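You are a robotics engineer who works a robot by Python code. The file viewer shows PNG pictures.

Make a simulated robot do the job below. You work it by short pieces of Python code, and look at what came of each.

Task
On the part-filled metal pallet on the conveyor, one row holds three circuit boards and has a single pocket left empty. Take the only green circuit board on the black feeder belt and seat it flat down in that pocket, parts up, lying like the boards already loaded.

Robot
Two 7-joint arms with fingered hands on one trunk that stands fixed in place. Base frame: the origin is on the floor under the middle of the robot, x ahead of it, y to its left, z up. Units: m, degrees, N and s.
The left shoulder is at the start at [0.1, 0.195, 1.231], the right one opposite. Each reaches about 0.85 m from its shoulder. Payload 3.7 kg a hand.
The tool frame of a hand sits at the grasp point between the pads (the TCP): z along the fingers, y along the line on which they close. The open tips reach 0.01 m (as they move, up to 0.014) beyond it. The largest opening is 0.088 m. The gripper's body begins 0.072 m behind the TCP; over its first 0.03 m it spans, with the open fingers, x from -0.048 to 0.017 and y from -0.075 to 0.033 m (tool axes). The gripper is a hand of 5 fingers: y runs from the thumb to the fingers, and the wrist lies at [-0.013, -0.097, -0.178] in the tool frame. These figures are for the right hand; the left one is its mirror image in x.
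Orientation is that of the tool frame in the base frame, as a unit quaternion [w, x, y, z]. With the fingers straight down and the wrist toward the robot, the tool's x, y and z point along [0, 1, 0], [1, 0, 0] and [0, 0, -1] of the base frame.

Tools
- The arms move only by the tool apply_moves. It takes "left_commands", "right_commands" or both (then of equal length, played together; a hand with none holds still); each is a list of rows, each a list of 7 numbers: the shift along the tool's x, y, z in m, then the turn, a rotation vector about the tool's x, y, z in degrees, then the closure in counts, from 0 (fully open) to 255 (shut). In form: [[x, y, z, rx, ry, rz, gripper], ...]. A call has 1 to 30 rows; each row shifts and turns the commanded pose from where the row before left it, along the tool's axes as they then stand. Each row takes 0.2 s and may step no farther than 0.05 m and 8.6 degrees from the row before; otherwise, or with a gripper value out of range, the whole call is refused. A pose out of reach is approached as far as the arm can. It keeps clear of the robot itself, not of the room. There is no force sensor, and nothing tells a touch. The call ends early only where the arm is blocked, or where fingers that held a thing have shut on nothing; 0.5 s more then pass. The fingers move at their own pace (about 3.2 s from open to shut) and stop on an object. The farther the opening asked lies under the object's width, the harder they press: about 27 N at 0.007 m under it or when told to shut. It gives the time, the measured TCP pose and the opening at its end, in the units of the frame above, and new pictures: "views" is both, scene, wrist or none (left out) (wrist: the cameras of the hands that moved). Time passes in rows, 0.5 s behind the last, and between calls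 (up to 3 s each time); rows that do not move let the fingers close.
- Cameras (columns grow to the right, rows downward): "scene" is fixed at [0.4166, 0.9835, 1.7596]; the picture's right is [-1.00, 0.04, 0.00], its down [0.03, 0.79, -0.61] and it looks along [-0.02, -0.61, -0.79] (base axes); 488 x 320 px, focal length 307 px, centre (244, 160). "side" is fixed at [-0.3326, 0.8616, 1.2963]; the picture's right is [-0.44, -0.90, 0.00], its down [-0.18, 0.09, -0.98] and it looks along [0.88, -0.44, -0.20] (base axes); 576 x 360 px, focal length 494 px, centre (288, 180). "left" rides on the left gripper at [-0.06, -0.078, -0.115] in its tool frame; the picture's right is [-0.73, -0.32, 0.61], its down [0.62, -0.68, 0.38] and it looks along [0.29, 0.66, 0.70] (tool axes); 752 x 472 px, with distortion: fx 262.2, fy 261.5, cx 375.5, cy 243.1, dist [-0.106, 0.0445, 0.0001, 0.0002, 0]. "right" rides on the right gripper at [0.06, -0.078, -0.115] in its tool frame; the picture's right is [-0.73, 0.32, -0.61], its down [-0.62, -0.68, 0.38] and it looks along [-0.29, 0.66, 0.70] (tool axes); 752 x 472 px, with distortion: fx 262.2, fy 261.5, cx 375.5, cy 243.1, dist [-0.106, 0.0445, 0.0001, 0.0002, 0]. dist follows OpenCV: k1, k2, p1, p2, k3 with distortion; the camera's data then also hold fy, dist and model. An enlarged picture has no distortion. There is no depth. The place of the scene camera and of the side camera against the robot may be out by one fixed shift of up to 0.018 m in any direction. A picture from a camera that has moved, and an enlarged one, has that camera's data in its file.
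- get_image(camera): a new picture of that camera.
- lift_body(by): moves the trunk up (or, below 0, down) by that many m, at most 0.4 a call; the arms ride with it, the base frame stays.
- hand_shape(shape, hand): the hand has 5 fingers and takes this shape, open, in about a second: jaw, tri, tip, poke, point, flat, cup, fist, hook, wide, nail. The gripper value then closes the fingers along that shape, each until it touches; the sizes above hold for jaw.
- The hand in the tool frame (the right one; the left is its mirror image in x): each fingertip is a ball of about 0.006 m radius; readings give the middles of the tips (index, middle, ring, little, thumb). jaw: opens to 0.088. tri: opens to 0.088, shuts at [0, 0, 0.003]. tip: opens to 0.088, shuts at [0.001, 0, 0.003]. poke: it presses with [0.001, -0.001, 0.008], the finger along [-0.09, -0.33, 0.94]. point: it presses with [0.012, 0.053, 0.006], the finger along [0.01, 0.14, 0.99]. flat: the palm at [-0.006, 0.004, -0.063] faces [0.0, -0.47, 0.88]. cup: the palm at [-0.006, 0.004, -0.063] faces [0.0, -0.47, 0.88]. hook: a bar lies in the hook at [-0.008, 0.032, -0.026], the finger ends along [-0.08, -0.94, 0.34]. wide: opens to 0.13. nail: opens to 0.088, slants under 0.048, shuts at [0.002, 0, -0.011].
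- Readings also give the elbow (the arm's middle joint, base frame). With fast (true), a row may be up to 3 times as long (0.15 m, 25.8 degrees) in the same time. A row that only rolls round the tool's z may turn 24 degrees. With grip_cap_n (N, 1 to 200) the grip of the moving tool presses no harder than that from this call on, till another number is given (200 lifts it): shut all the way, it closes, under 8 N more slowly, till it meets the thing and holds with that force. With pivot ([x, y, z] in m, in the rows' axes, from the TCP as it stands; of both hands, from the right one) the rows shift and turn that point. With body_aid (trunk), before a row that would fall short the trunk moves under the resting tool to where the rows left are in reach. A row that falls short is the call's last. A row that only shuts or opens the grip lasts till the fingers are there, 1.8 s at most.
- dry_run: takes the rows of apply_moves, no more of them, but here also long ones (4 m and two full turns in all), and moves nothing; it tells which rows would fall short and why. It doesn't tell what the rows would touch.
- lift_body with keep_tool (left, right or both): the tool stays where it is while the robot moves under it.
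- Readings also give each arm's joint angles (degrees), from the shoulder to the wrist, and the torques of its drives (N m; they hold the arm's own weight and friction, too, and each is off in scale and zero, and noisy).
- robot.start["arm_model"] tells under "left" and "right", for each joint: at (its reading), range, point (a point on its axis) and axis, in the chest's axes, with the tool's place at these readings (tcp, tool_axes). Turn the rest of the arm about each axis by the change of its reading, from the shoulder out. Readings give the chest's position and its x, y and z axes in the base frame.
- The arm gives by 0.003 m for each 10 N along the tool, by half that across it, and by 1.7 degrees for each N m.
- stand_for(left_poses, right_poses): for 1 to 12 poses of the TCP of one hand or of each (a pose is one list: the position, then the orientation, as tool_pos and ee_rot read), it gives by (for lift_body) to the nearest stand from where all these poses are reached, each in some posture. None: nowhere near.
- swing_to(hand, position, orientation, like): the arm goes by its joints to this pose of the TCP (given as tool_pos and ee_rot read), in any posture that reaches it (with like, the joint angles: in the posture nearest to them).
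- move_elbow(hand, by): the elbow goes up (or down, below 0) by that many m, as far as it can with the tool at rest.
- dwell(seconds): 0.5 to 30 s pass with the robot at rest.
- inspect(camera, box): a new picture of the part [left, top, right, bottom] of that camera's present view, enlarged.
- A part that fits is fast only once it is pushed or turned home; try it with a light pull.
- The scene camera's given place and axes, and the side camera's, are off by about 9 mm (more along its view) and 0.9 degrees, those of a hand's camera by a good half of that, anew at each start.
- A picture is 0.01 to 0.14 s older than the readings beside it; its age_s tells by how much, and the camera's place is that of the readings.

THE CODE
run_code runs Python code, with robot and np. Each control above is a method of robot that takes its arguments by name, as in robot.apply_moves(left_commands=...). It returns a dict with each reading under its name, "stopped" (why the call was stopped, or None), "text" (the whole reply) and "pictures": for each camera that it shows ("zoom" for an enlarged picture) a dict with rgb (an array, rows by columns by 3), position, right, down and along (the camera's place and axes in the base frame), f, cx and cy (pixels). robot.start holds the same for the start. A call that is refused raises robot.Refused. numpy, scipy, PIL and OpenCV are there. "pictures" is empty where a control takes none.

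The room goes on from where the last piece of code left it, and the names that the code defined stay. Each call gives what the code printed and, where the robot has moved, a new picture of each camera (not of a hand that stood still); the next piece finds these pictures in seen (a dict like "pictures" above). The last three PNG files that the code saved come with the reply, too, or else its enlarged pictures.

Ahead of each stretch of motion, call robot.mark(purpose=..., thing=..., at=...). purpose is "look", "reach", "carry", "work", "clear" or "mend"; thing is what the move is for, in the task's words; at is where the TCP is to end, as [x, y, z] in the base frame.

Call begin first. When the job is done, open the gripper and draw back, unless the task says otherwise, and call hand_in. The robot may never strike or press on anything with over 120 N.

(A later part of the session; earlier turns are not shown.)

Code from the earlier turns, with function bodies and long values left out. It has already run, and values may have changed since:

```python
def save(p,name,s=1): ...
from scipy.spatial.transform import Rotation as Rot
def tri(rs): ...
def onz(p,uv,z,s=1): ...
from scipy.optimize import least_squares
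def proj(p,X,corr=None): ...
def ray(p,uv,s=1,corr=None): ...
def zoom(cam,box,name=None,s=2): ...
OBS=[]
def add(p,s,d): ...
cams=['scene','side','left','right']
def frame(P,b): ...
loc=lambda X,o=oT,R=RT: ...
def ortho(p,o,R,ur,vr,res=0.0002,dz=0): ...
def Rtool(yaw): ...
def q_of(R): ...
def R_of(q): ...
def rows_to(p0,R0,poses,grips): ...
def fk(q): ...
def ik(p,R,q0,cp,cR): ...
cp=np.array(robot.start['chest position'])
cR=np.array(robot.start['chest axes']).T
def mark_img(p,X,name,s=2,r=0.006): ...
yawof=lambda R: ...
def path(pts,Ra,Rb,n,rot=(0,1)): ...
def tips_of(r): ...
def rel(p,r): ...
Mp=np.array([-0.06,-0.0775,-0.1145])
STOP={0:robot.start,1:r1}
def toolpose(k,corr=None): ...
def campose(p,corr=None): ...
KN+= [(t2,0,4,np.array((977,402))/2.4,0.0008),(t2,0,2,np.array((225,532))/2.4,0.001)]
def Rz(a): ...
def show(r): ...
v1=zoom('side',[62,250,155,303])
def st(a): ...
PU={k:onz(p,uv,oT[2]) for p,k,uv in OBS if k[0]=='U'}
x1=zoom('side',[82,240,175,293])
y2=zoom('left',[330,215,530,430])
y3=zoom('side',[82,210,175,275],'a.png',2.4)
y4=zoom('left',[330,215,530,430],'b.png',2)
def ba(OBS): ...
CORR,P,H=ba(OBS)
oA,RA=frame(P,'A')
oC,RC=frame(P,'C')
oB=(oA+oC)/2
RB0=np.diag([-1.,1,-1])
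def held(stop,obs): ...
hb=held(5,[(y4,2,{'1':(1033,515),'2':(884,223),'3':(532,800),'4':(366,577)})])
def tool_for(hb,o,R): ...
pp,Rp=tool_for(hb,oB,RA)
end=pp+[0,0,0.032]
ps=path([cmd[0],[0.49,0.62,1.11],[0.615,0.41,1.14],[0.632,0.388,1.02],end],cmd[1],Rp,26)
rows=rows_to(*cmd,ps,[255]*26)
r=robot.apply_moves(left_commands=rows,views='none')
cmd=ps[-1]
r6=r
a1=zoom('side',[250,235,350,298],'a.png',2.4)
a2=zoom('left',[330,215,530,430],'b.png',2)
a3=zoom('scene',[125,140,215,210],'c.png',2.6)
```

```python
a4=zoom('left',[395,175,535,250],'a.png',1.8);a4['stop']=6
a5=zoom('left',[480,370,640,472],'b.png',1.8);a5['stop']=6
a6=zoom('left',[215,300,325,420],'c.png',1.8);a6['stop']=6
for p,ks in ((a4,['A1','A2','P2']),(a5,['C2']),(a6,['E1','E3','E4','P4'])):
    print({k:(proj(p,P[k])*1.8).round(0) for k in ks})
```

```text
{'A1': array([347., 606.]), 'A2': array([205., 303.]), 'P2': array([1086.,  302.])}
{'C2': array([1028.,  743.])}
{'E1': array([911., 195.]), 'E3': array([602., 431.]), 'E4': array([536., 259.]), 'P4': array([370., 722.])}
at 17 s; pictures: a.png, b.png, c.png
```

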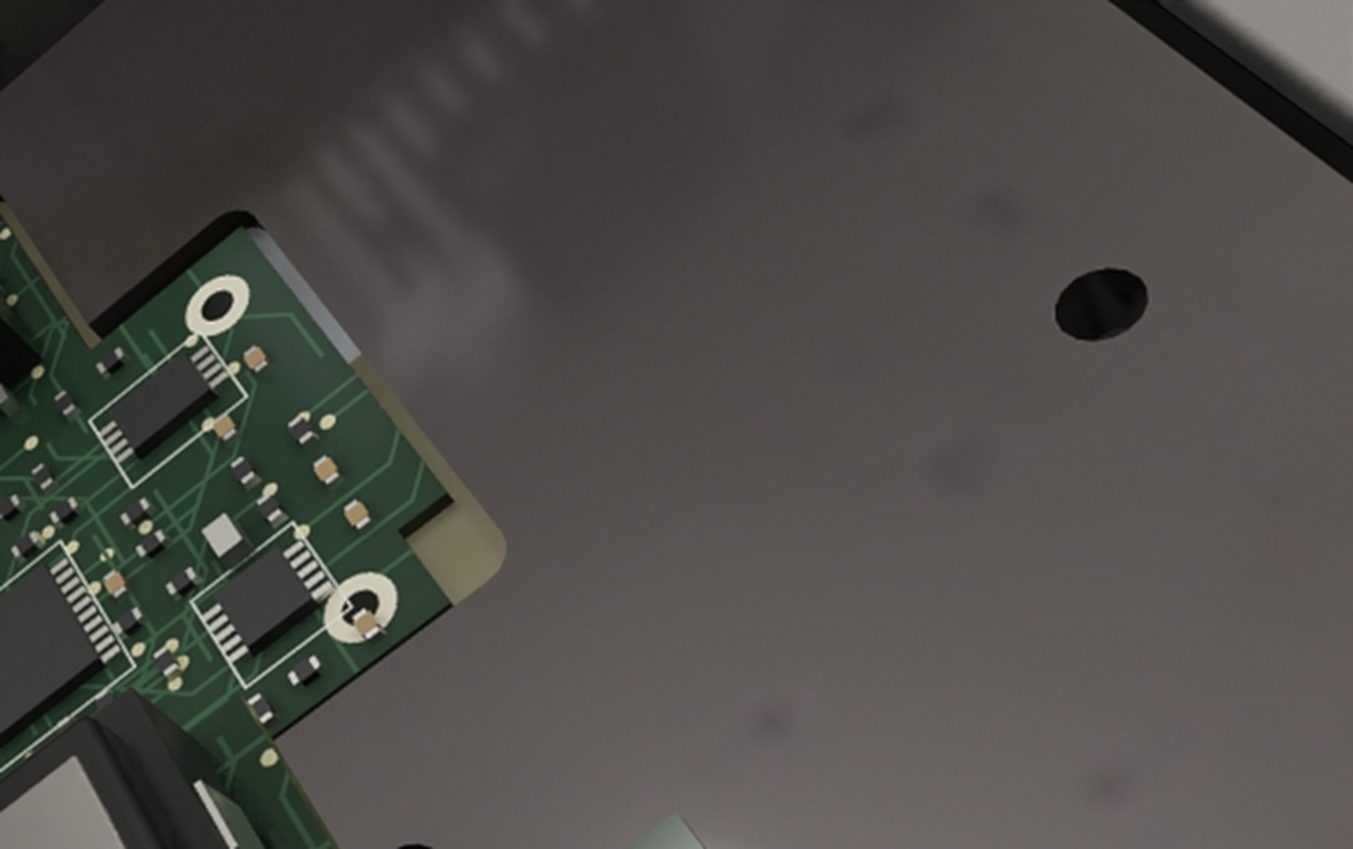

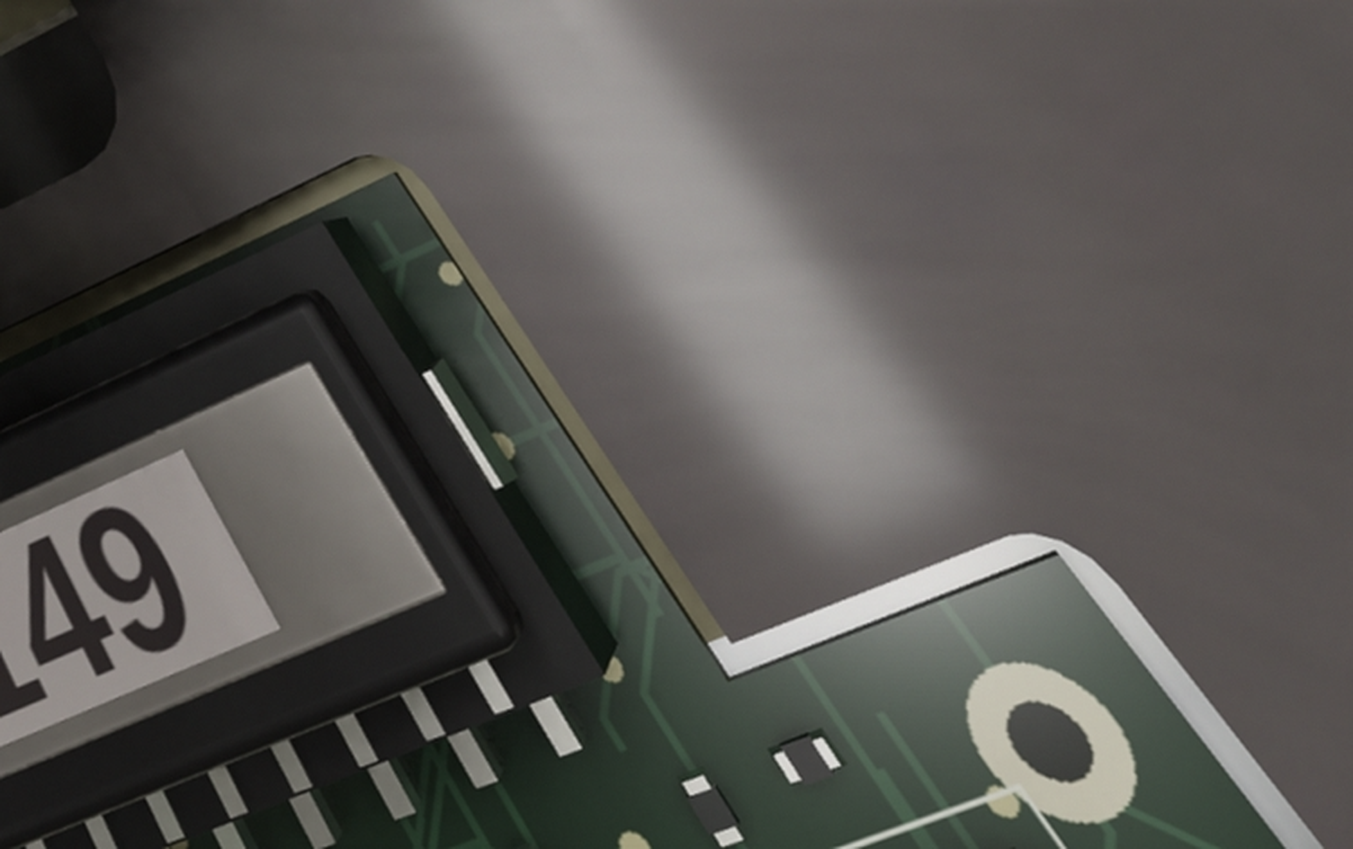

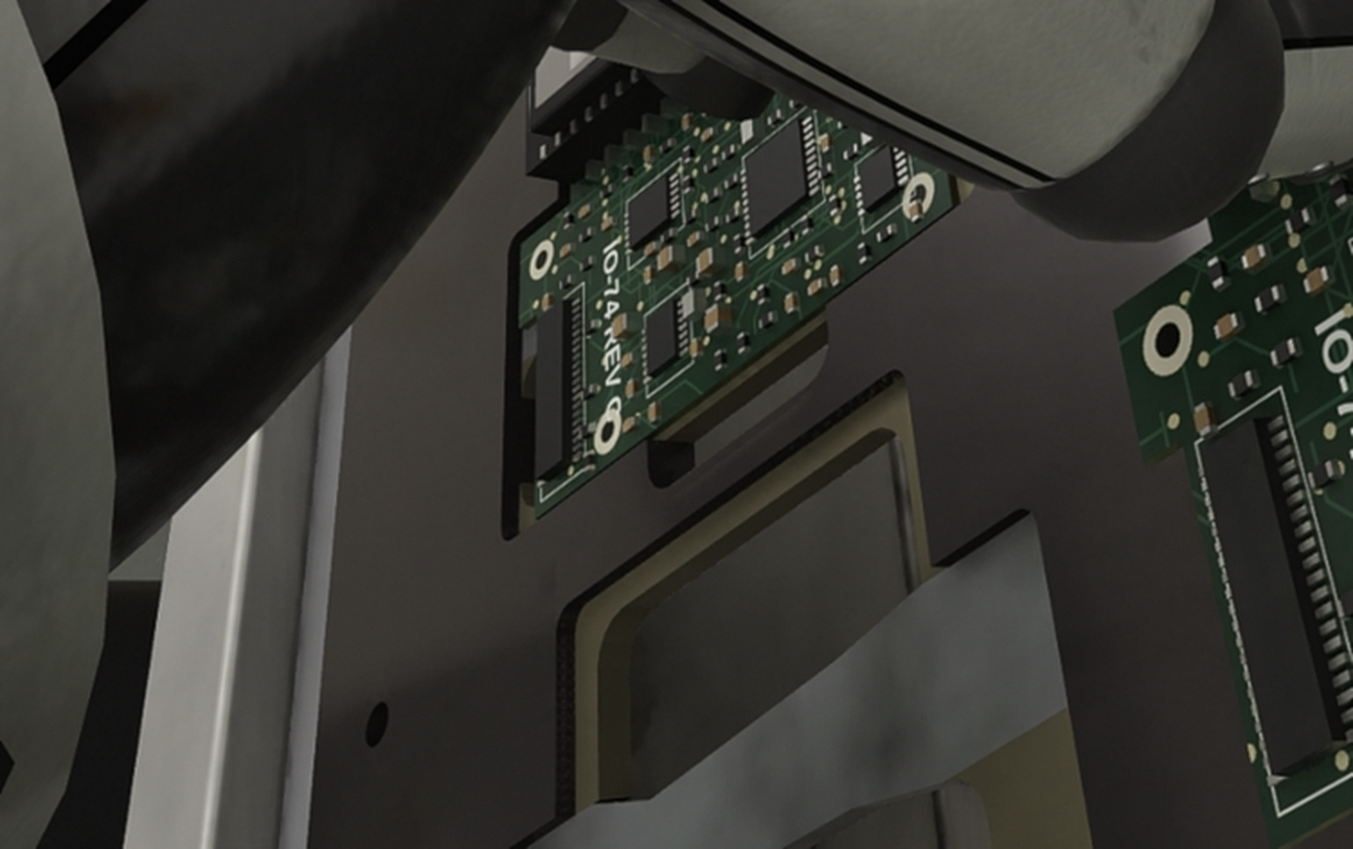

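```python
add(a4,1.8,{'A1':(361,607),'A2':(217,305),'P2':(1101,304)})
add(a5,1.8,{'C2':(1050,741)})
add(a6,1.8,{'E1':(918,196),'E3':(607,432),'E4':(541,260),'P4':(377,724)})
add(a1,2.4,{'A2':(86,674),'A3':(603,649),'A4':(636,754),'C4':(946,350),'C3':(907,272),'D4':(1071,187),'E2':(986,804),'P1':(907,516),'P3':(350,131)})
add(a3,2.6,{'A1':(662,698),'A2':(734,790),'A3':(852,547),'A4':(981,585),'C1':(277,334),'C2':(337,413),'C3':(465,203),'D1':(103,169),'D2':(159,244),'D3':(290,46),'E2':(1122,468),'P2':(467,777),'P3':(57,371)})
CORR,P,H=ba(OBS)
oA,RA=frame(P,'A');oC,RC=frame(P,'C');oB=(oA+oC)/2;RB=Rz(np.radians((yawof(RA)+yawof(RC))/2-90));print(oB,yawof(RA),yawof(RC),np.degrees(np.arctan2(*(oA-oC)[[1,0]])))
ob=[(a2,2,{'1':(1025,515),'2':(880,222),'3':(528,798),'4':(367,575)})]
for o in (ob,ob+[(a1,2.4,{'2':(288,283),'4':(805,357),'3':(770,266)}),(a3,2.6,{'1':(437,443),'2':(503,531)})]):
    hb=held(6,o);tp,tR=toolpose(6)
    print('board vs pocket',loc(tp+tR@hb[0],oB,RB),np.degrees(Rot.from_matrix(RB.T@tR@hb[1]).as_rotvec()))
zt=P['P1'][2]
print('rim',[loc(onz(a2,uv,zt,2),oB,RB) for uv in [(985,250),(1100,403),(1190,517),(1160,570),(1000,655),(700,817),(570,886),(531,866),(765,181),(800,198)]])
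print('rimC',[loc(onz(a5,uv,zt,1.8),oC,RC) for uv in [(340,160),(100,279),(440,206),(729,641),(990,540),(1150,612)]])
print('boardC',[loc(onz(a5,uv,oC[2],1.8),oC,RC) for uv in [(396,175),(728,679),(1057,555)]])
```

```text
cost 56.32500459472715 218 [ 1.01    0.8481  0.8496  0.0461  0.0411 -0.0371 -0.0289 -0.0371] sd [0.0003 0.0004 0.0004 0.0001]
scene [-0.014  -0.0073  0.0109] [-0.5934  0.6873 -0.7562]
side [-0.0034  0.0034  0.009 ] [-0.3001 -0.0486 -0.1921]
left [ 0.0013  0.0042 -0.0068] [ 0.187   0.2103 -0.5613]
right [ 0.0029 -0.0061  0.0007] [0.0434 0.213  0.3945]
0 [ 0.0002  0.0001 -0.0001] [-0.07   -0.0946  0.0149]
1 [-0.0005 -0.0001  0.0002] [ 0.0283  0.0046 -0.053 ]
2 [ 0.0005 -0.0002 -0.0006] [ 0.0196 -0.0136 -0.0012]
3 [-0.0002  0.0003  0.0002] [0.0267 0.0081 0.0475]
4 [-0. -0. -0.] [-0.  0. -0.]
5 [ 0. -0.  0.] [ 0.  0. -0.]
6 [-0.0002 -0.0002  0.0003] [ 0.0273 -0.0406 -0.0203]
scene None T4 [-0.633  -1.8975]
[0.647  0.3765 0.8481] 134.99436669161915 134.96074329651228 135.040231695083
in hand [-0.0015 -0.0182  0.0109] [0.6177 0.1176 0.8743] cost 0.46
board vs pocket [ 0.2 -1.  32.4] [-1.144  -1.2079 -0.3405]
in hand [-0.0015 -0.0182  0.0109] [0.6319 0.2158 0.8374] cost 1.45
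board vs pocket [ 0.2 -0.9 32.3] [-1.1591 -1.1095 -0.3042]
rim [array([53.7,  1.8,  1.4]), array([ 53.3, -24. ,   1.4]), array([ 53.4, -40.1,   1.4]), array([ 46.8, -43.5,   1.4]), array([ 24.6, -43.5,   1.4]), array([-23.2, -43.7,   1.4]), array([-46.8, -43.7,   1.4]), array([-52.4, -39.2,   1.4]), array([32.1, 33.2,  1.4]), array([35.4, 26.6,  1.4])]
rimC [array([31.8, 33.6,  1.4]), array([14.3, 33.5,  1.4]), array([35.5, 29.5,  1.4]), array([35.5,  7.6,  1.4]), array([49.8,  7.6,  1.4]), array([53.9,  3.2,  1.4])]
boardC [array([34.1, 31.8,  0. ]), array([34.1,  6.1,  0. ]), array([52.,  6.,  0.])]
at 17 s; pictures: none, as the robot has not moved
```

```python
def aim(stop,hb,dz):
    tp,tR=toolpose(stop);dp,dR=tool_for(hb,oB+[0,0,dz],RB)
    return cmd[0]+dp-tp,dR@tR.T@cmd[1]
t=aim(6,hb,0.0065)
ps=path([cmd[0],t[0]+[0,0,0.01],t[0]],cmd[1],t[1],6)
r=robot.apply_moves(left_commands=rows_to(*cmd,ps,[255]*6),views='none');cmd=ps[-1]
show(r);print(cmd[0],np.degrees(Rot.from_matrix(cmd[1].T@R_of(r['left_ee_rot'])).as_rotvec()))
STOP[7]=r
b1=zoom('side',[250,235,350,298],'a.png',2.4)
b2=zoom('left',[330,190,540,430],'b.png',2);b2['stop']=7
b3=zoom('left',[230,310,400,460],'c.png',2);b3['stop']=7
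```

```text
{'stopped': None, 'clock': 18.7, 'left_tool_pos': [0.6351, 0.3887, 0.8655], 'left_ee_rot': [0.0, -0.387, 0.922, 0.006], 'left_width': 0.0203, 'left_shape': 'tri', 'left_fingertips': [[-0.0068, 0.0159, 0.0035], [0.0073, 0.0163, 0.0029], [0.0209, -0.0039, -0.0551], [0.0308, -0.0048, -0.0591], [0.0002, -0.0121, 0.0012]], 'left_joint angles': [81.8, 24.2, -88.8, 28.6, 63.8, -102.2, 141.3], 'left_joint torques': [18.94, 1.74, 4.51, -0.69, -0.22, -0.33, 0.1], 'left_elbow': [0.4009, 0.3062, 1.1334], 'chest position': [0.0794, 0.0009, 1.2336]}
[0.6311 0.3883 0.8659] [ 0.4026 -0.2897  0.3039]
at 19 s; pictures: scene, left, side, a.png, b.png, c.png
```

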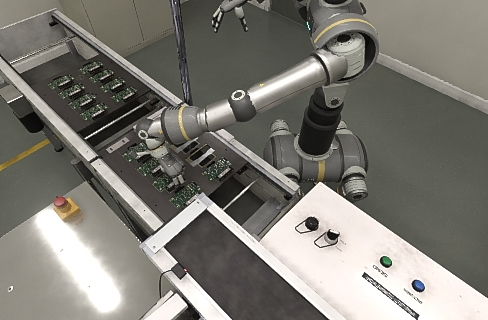

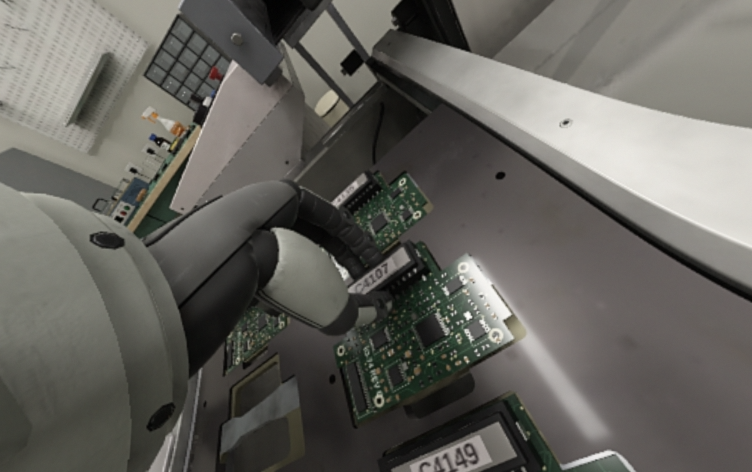

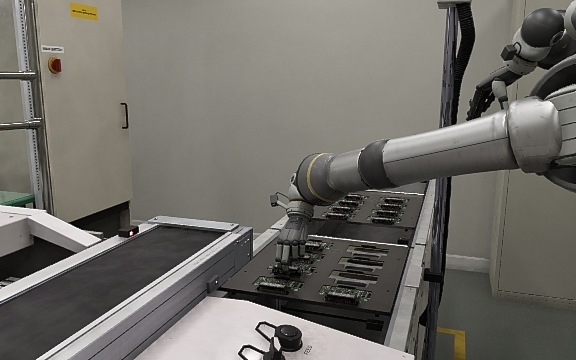

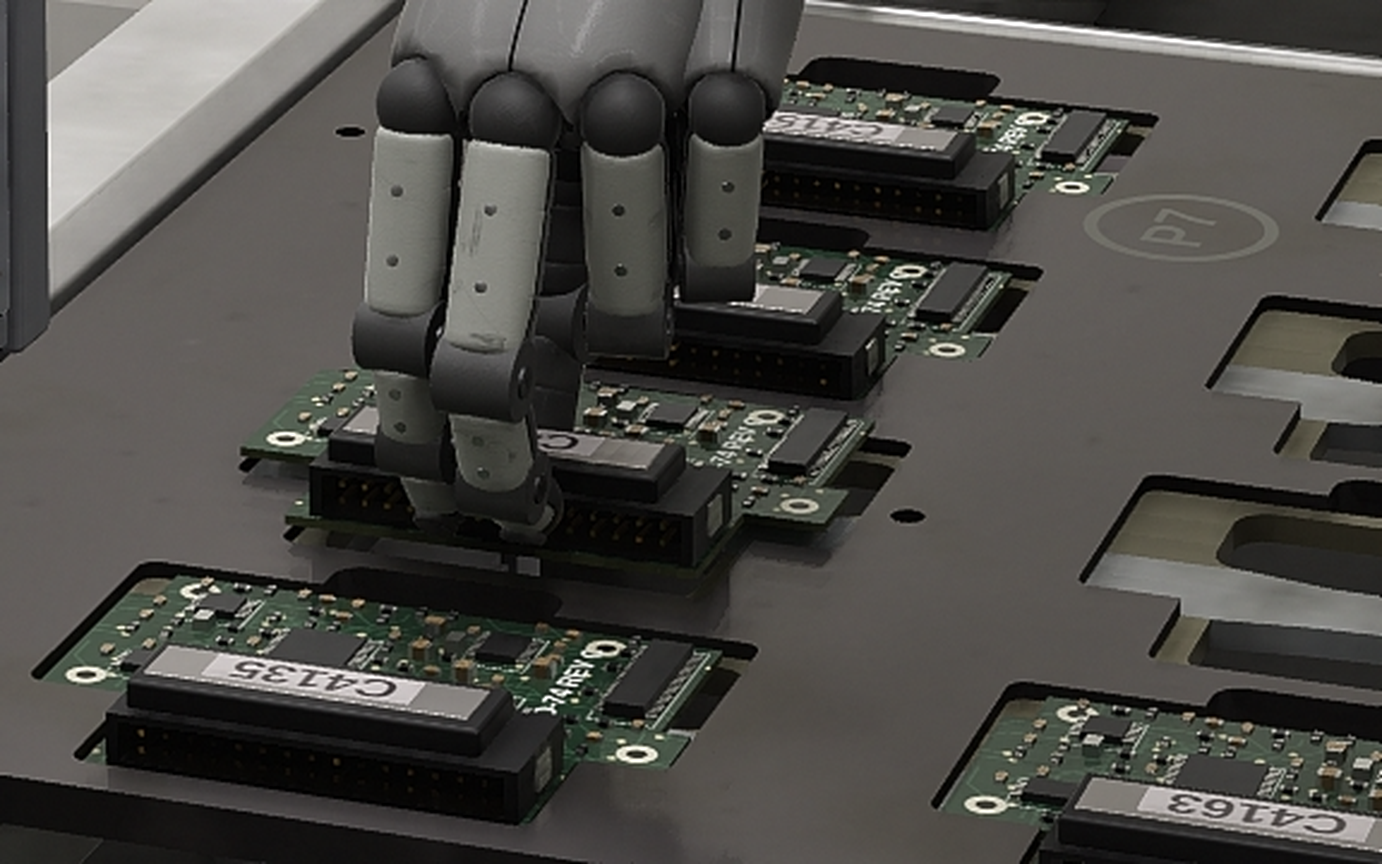

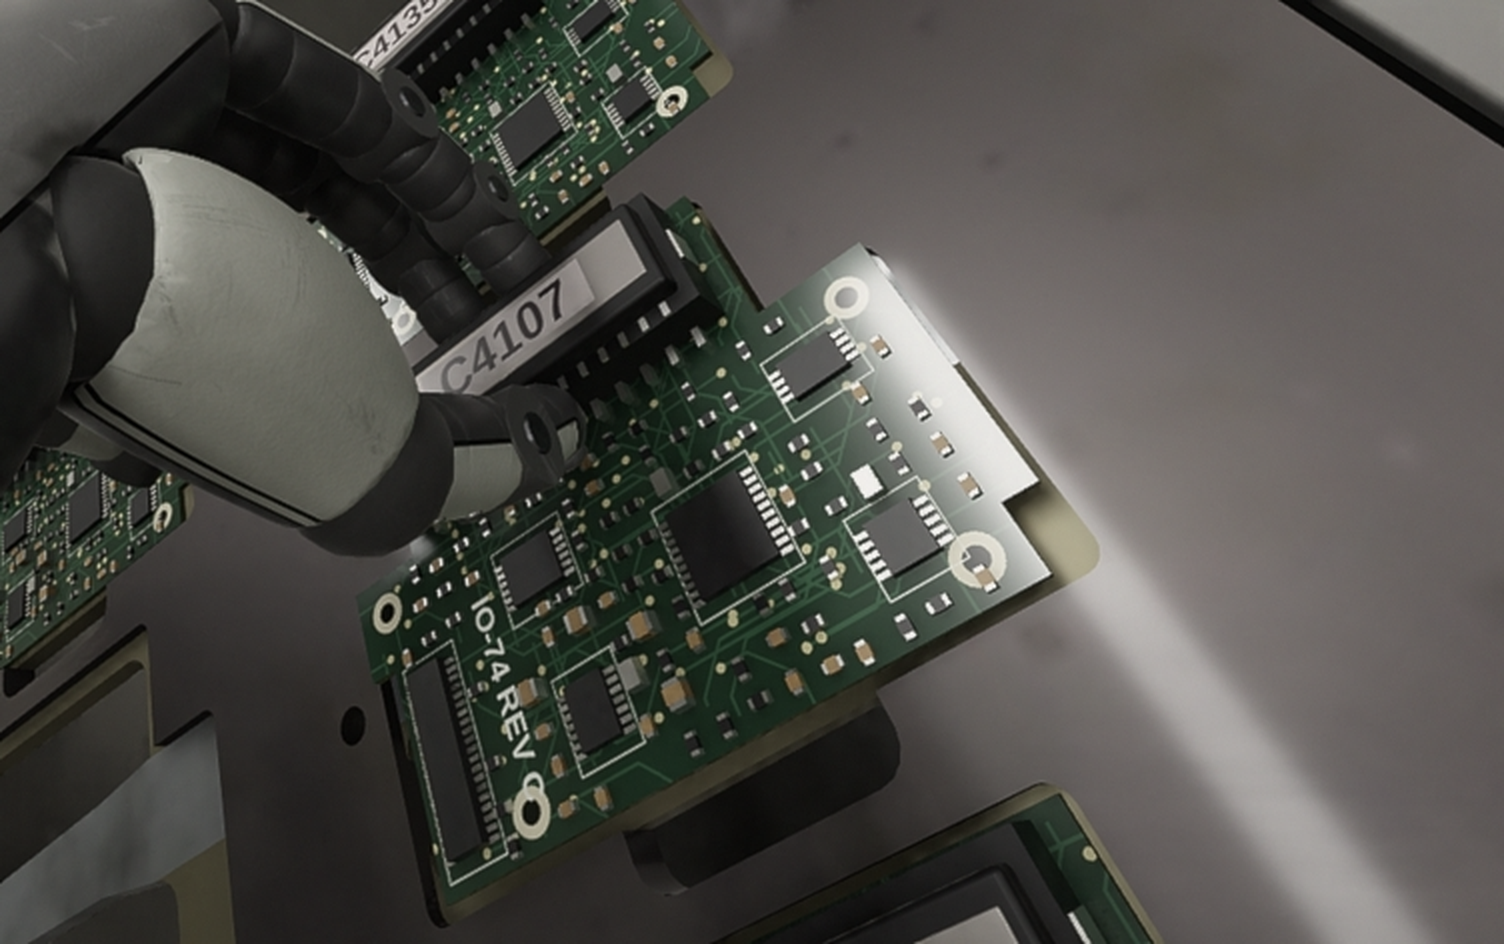

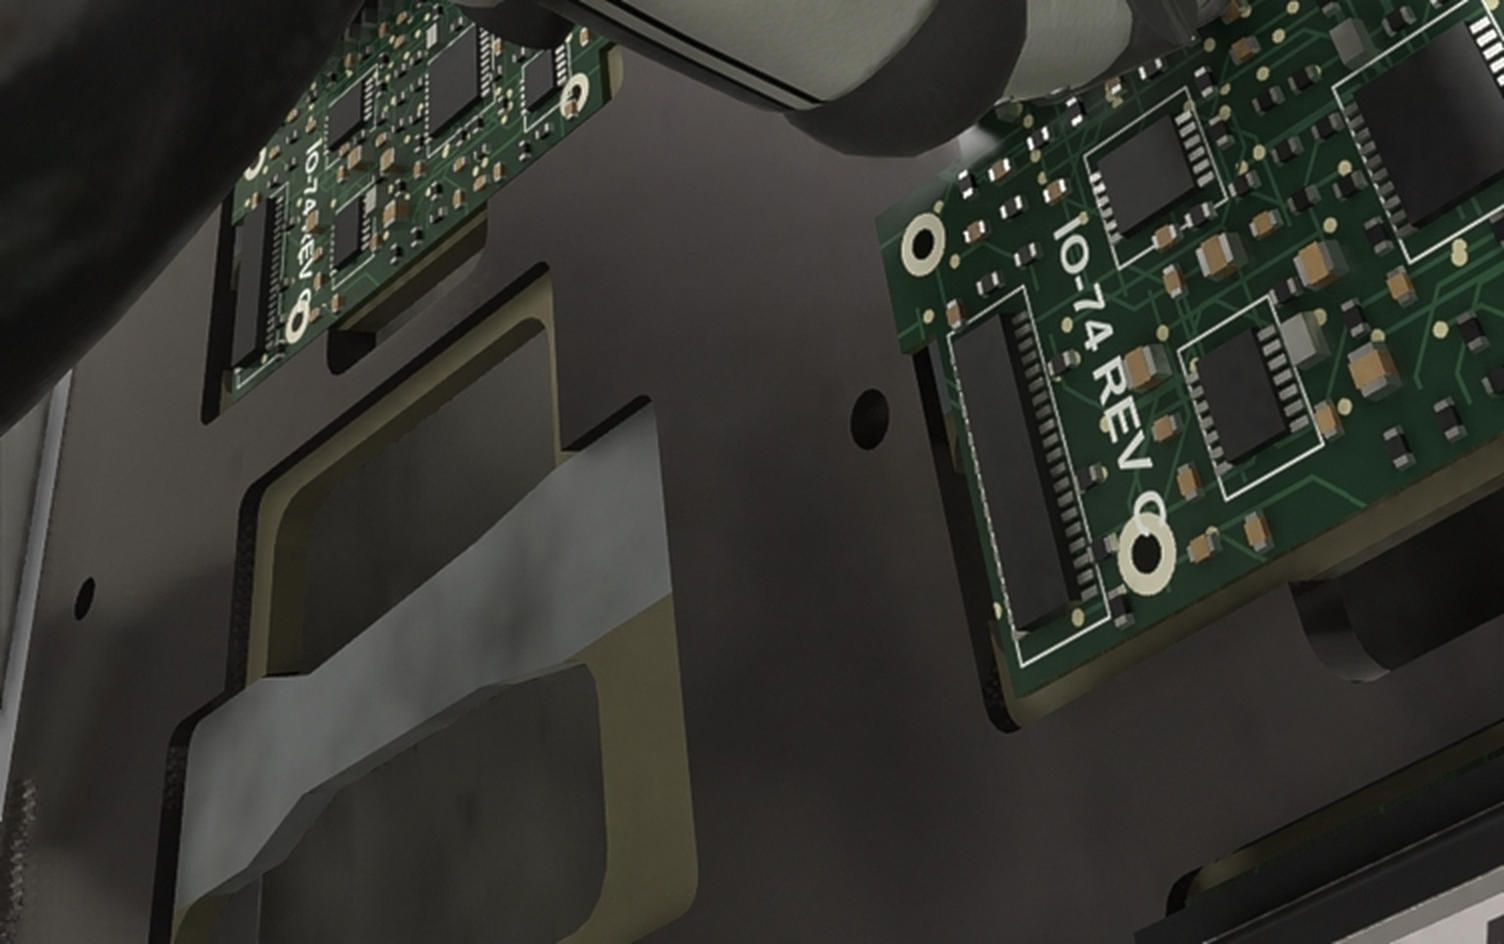

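```python
def fitstop(stop,obs):
    def f(x):
        c=dict(CORR);c[stop]=x;r=[]
        for p,s,d in obs:
            for k,uv in d.items():
                dd=(P[k]-p['position'])@p['along'];r+=list((proj(p,P[k],c)-np.array(uv)/s)/p['f']*dd/(0.00015 if p.get('dist') is None else 0.0004))
        return np.r_[r,x[:3]/0.0005,np.degrees(x[3:])/0.12]
    s=least_squares(f,np.zeros(6),x_scale=0.01);CORR[stop]=s.x;print('stop',s.x[:3],np.degrees(s.x[3:]),s.cost)
sl=dict(seen['left'],cam='left',stop=7)
fitstop(7,[(b2,2,{'A1':(672,101),'P1':(352,726)}),(b3,2,{'E1':(574,94),'E3':(297,323),'P1':(869,419),'P4':(84,598)}),(sl,1,{'P2':(500.5,175.8),'A2':(402.5,182)})])
hb=held(7,[(b2,2,{'1':(977,559),'2':(846,298),'3':(531,811),'4':(387,612)}),(b3,2,{'4':(923,244),'3':(1147,554)}),(b1,2.4,{'2':(285,439),'4':(799,505),'3':(765,416)})])
tp,tR=toolpose(7)
print('board vs pocket',loc(tp+tR@hb[0],oB,RB),np.degrees(Rot.from_matrix(RB.T@tR@hb[1]).as_rotvec()))
print('rim',[loc(onz(b2,uv,zt,2),oB,RB) for uv in [(960,364),(1090,532),(1070,584),(880,686),(625,832),(470,915),(425,895),(385,690)]])
print(seen['left']['position'],campose(sl)[0],tp+tR@Mp)
```

```text
stop [-0.0012 -0.0004 -0.0007] [-0.0172 -0.0039 -0.0451] 7.562993290342957
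in hand [-0.0014 -0.0181  0.0112] [0.5155 0.4039 0.8638] cost 1.5
board vs pocket [ 0.7 -0.3  5.3] [ 0.1049  0.1525 -0.346 ]
rim [array([ 53.4, -15.7,   1.4]), array([ 53.4, -40.1,   1.4]), array([ 48.2, -43.7,   1.4]), array([ 22.8, -43.5,   1.4]), array([-17.6, -44. ,   1.4]), array([-46. , -43.8,   1.4]), array([-53.3, -38.8,   1.4]), array([-52.7,  -9.4,   1.4])]
[0.732  0.3755 0.9787] [0.7374 0.3703 0.981 ] [0.7317 0.3756 0.9787]
at 19 s; pictures: none, as the robot has not moved
```

```python
t=aim(7,hb,-0.0005)
robot.mark(purpose='carry',thing='green circuit board into the empty pocket',at=[float(x) for x in tool_for(hb,oB,RB)[0]])
ps=[(t[0]+[0,0,h],t[1]) for h in (0.0048,0.0033,0.0019,0.0008,0)]
r=robot.apply_moves(left_commands=rows_to(*cmd,ps,[255]*5),views='none');cmd=ps[-1]
show(r);print(cmd[0],np.degrees(Rot.from_matrix(cmd[1].T@R_of(r['left_ee_rot'])).as_rotvec()))
STOP[8]=r
c1=zoom('side',[258,248,330,293],'a.png',2.4)
c2=zoom('left',[330,190,540,430],'b.png',2);c2['stop']=8
c3=zoom('scene',[140,155,200,200],'c.png',2.6)
```

```text
{'stopped': None, 'clock': 20.1, 'left_tool_pos': [0.6317, 0.3896, 0.8604], 'left_ee_rot': [0.0, -0.391, 0.921, 0.006], 'left_width': 0.0203, 'left_shape': 'tri', 'left_fingertips': [[-0.0068, 0.0159, 0.0035], [0.0073, 0.0163, 0.0029], [0.0209, -0.0039, -0.0551], [0.0308, -0.0048, -0.0591], [0.0002, -0.0121, 0.0012]], 'left_joint angles': [81.3, 23.9, -88.6, 28.0, 63.8, -101.9, 141.6], 'left_joint torques': [19.23, 0.96, 4.26, -1.25, -0.17, -0.33, 0.11], 'left_elbow': [0.4024, 0.3036, 1.1318], 'chest position': [0.0793, 0.0011, 1.2336]}
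[0.6303 0.3879 0.8601] [ 0.2964 -0.1396  0.1856]
at 20 s; pictures: scene, left, side, a.png, b.png, c.png
```

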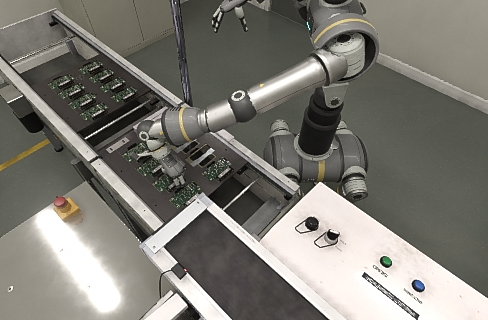

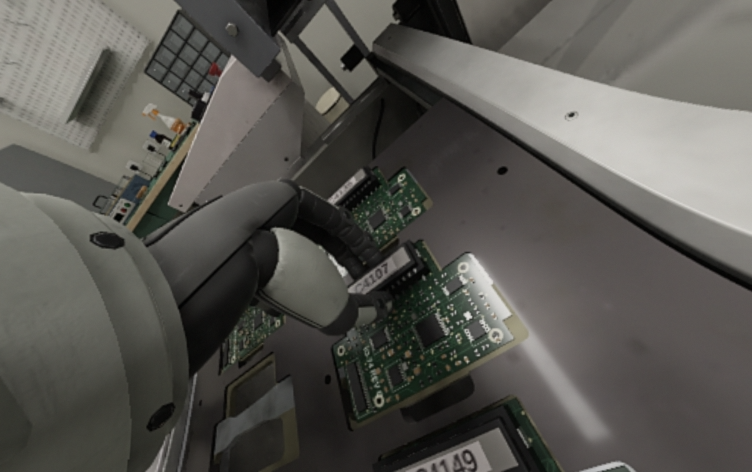

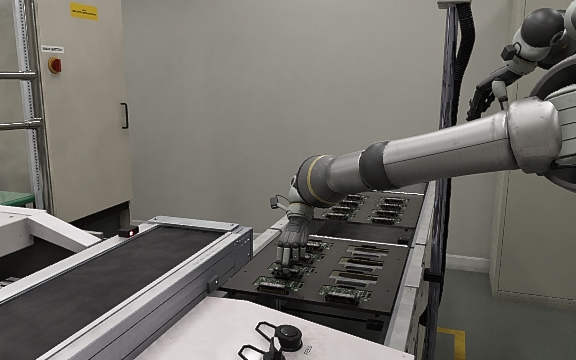

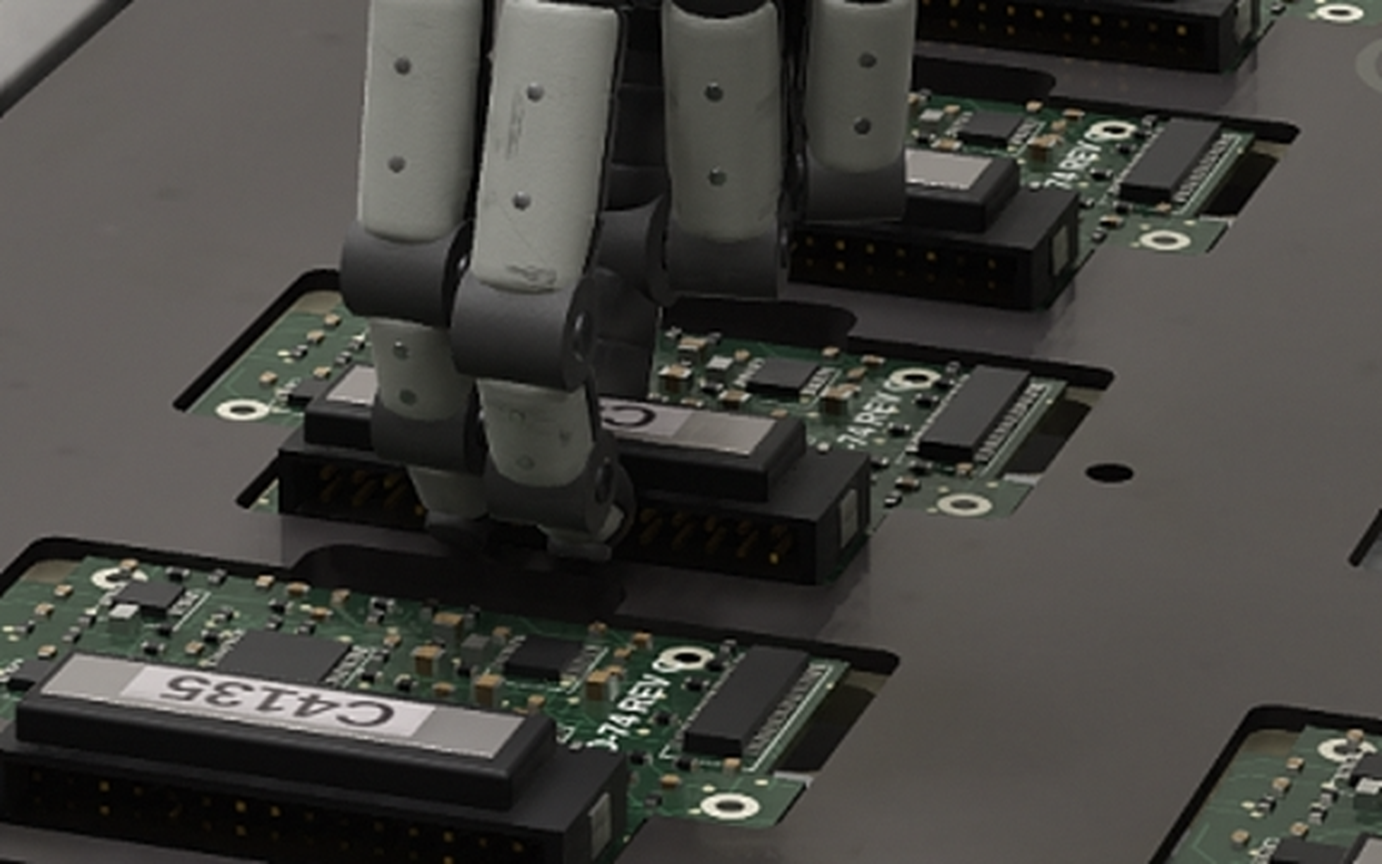

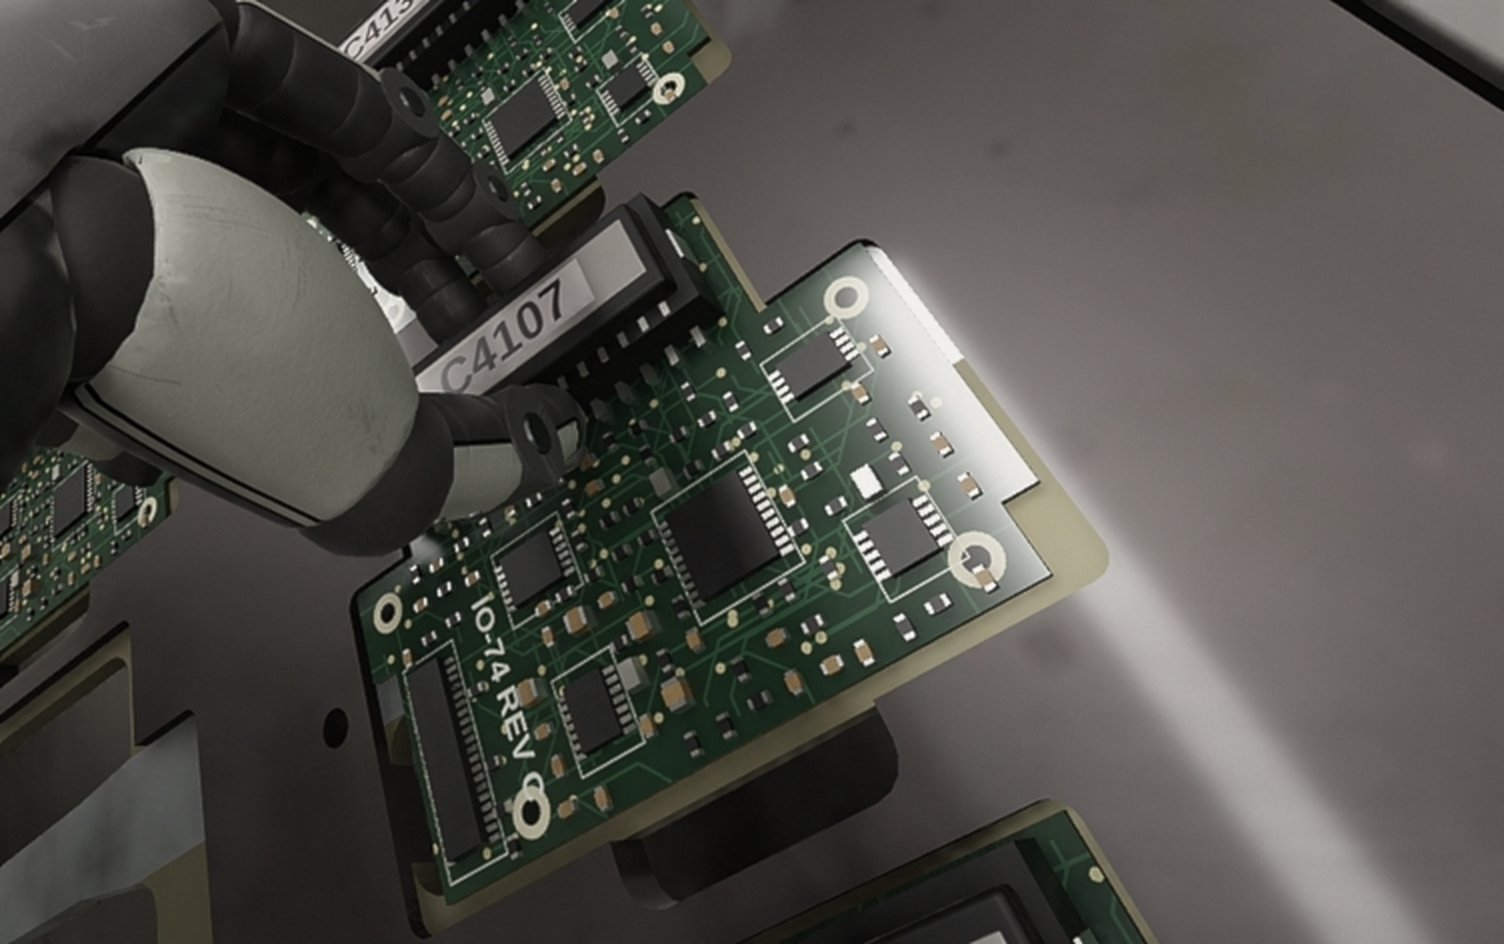

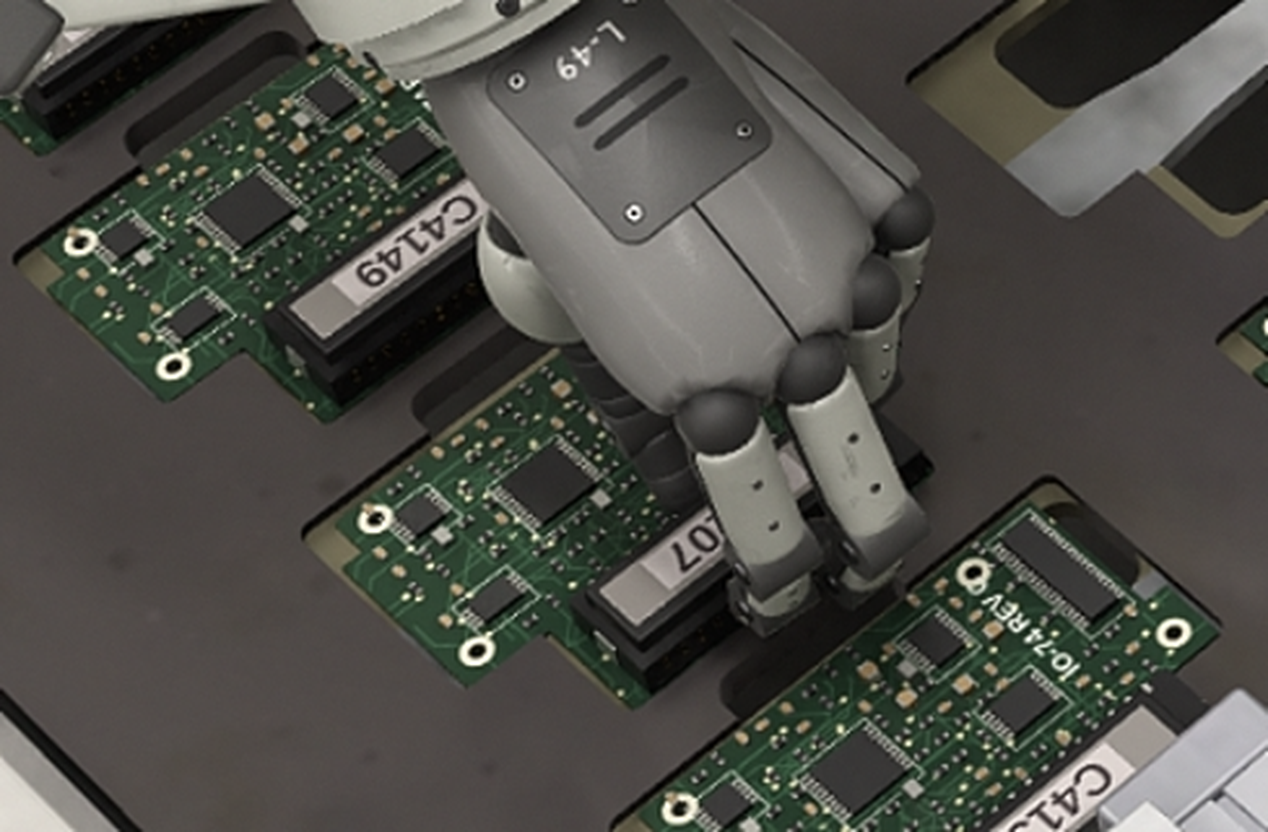

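```python
sl=dict(seen['left'],cam='left',stop=8)
fitstop(8,[(c2,2,{'A1':(669,88),'P1':(335,728),'E1':(147,512)}),(sl,1,{'P2':(502.5,171),'A2':(401.5,177.5)})])
hb=held(8,[(c2,2,{'1':(977,559),'2':(846,298),'3':(531,811),'4':(387,612)}),(c1,2.4,{'2':(242,409),'4':(964,504),'3':(914,378)}),(c3,2.6,{'1':(375,519),'2':(477,651)})])
tp,tR=toolpose(8)
print('board vs pocket',loc(tp+tR@hb[0],oB,RB),np.degrees(Rot.from_matrix(RB.T@tR@hb[1]).as_rotvec()))
print('tips',[loc(tp+tR@x,oB,RB) for x in np.array(STOP[8]['left_fingertips'])[[0,1,4]]])
```

```text
stop [ 0.0001 -0.001  -0.0008] [-0.0502 -0.0071 -0.0252] 4.434454464704415
in hand [-0.0014 -0.0181  0.0111] [0.4393 0.3293 0.9176] cost 0.97
board vs pocket [-0.5  1.4  0.1] [0.1543 0.098  0.0865]
tips [array([ 4.3, 35.3,  8.1]), array([-9.8, 35.5,  8.7]), array([-2.2,  7.2, 10.1])]
at 20 s; pictures: none, as the robot has not moved
```

```python
end=cmd[0]+[-0.035,-0.015,0.12]
ps=[cmd]+path([cmd[0],cmd[0]+[0,0,0.03],cmd[0]+[0,0,0.08],end],cmd[1],Rz(np.radians(-12))@cmd[1],11)
rows=rows_to(*cmd,ps,[155,155,155,140,122,104,86,68,50,32,14,0])
d=robot.dry_run(left_commands=rows)['text'];print(d)
assert 'every row is in reach' in d
robot.mark(purpose='clear',thing='green circuit board',at=[float(x) for x in end])
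r=robot.apply_moves(left_commands=rows,views='none');cmd=ps[-1]
show(r);STOP[9]=r
d1=zoom('side',[258,248,330,293],'a.png',2.4)
d3=zoom('scene',[140,155,200,200],'c.png',2.6)
g=dict(robot.get_image(camera='left')['pictures']['left'],cam='left',stop=9);c=proj(g,oB);print(c)
d2=zoom('left',[c[0]-85,c[1]-65,c[0]+85,min(472,c[1]+75)],'b.png',2);d2['stop']=9
```

```text
every row is in reach
left fingertips at the last pose, as now bent (base frame): [[0.594, 0.391, 0.977], [0.581, 0.383, 0.977], [0.582, 0.358, 1.035], [0.574, 0.351, 1.039], [0.604, 0.364, 0.979]]
{'stopped': None, 'clock': 23.8, 'left_tool_pos': [0.5977, 0.3744, 0.9789], 'left_ee_rot': [0.0, -0.294, 0.956, 0.007], 'left_width': 0.0795, 'left_shape': 'tri', 'left_fingertips': [[-0.0077, 0.0502, 0.0022], [0.0078, 0.0505, 0.0028], [0.021, -0.0058, -0.0476], [0.03, -0.0061, -0.0521], [0.0004, -0.0492, 0.0008]], 'left_joint angles': [95.2, 43.4, -95.9, 71.5, 71.4, -113.7, 150.1], 'left_joint torques': [16.26, -0.5, 8.91, -0.94, -0.04, -0.51, 0.04], 'left_elbow': [0.3592, 0.4026, 1.2079], 'chest position': [0.0794, 0.001, 1.2335]}
[512.3472 324.7853]
at 25 s; pictures: scene, left, side, a.png, c.png, b.png
```

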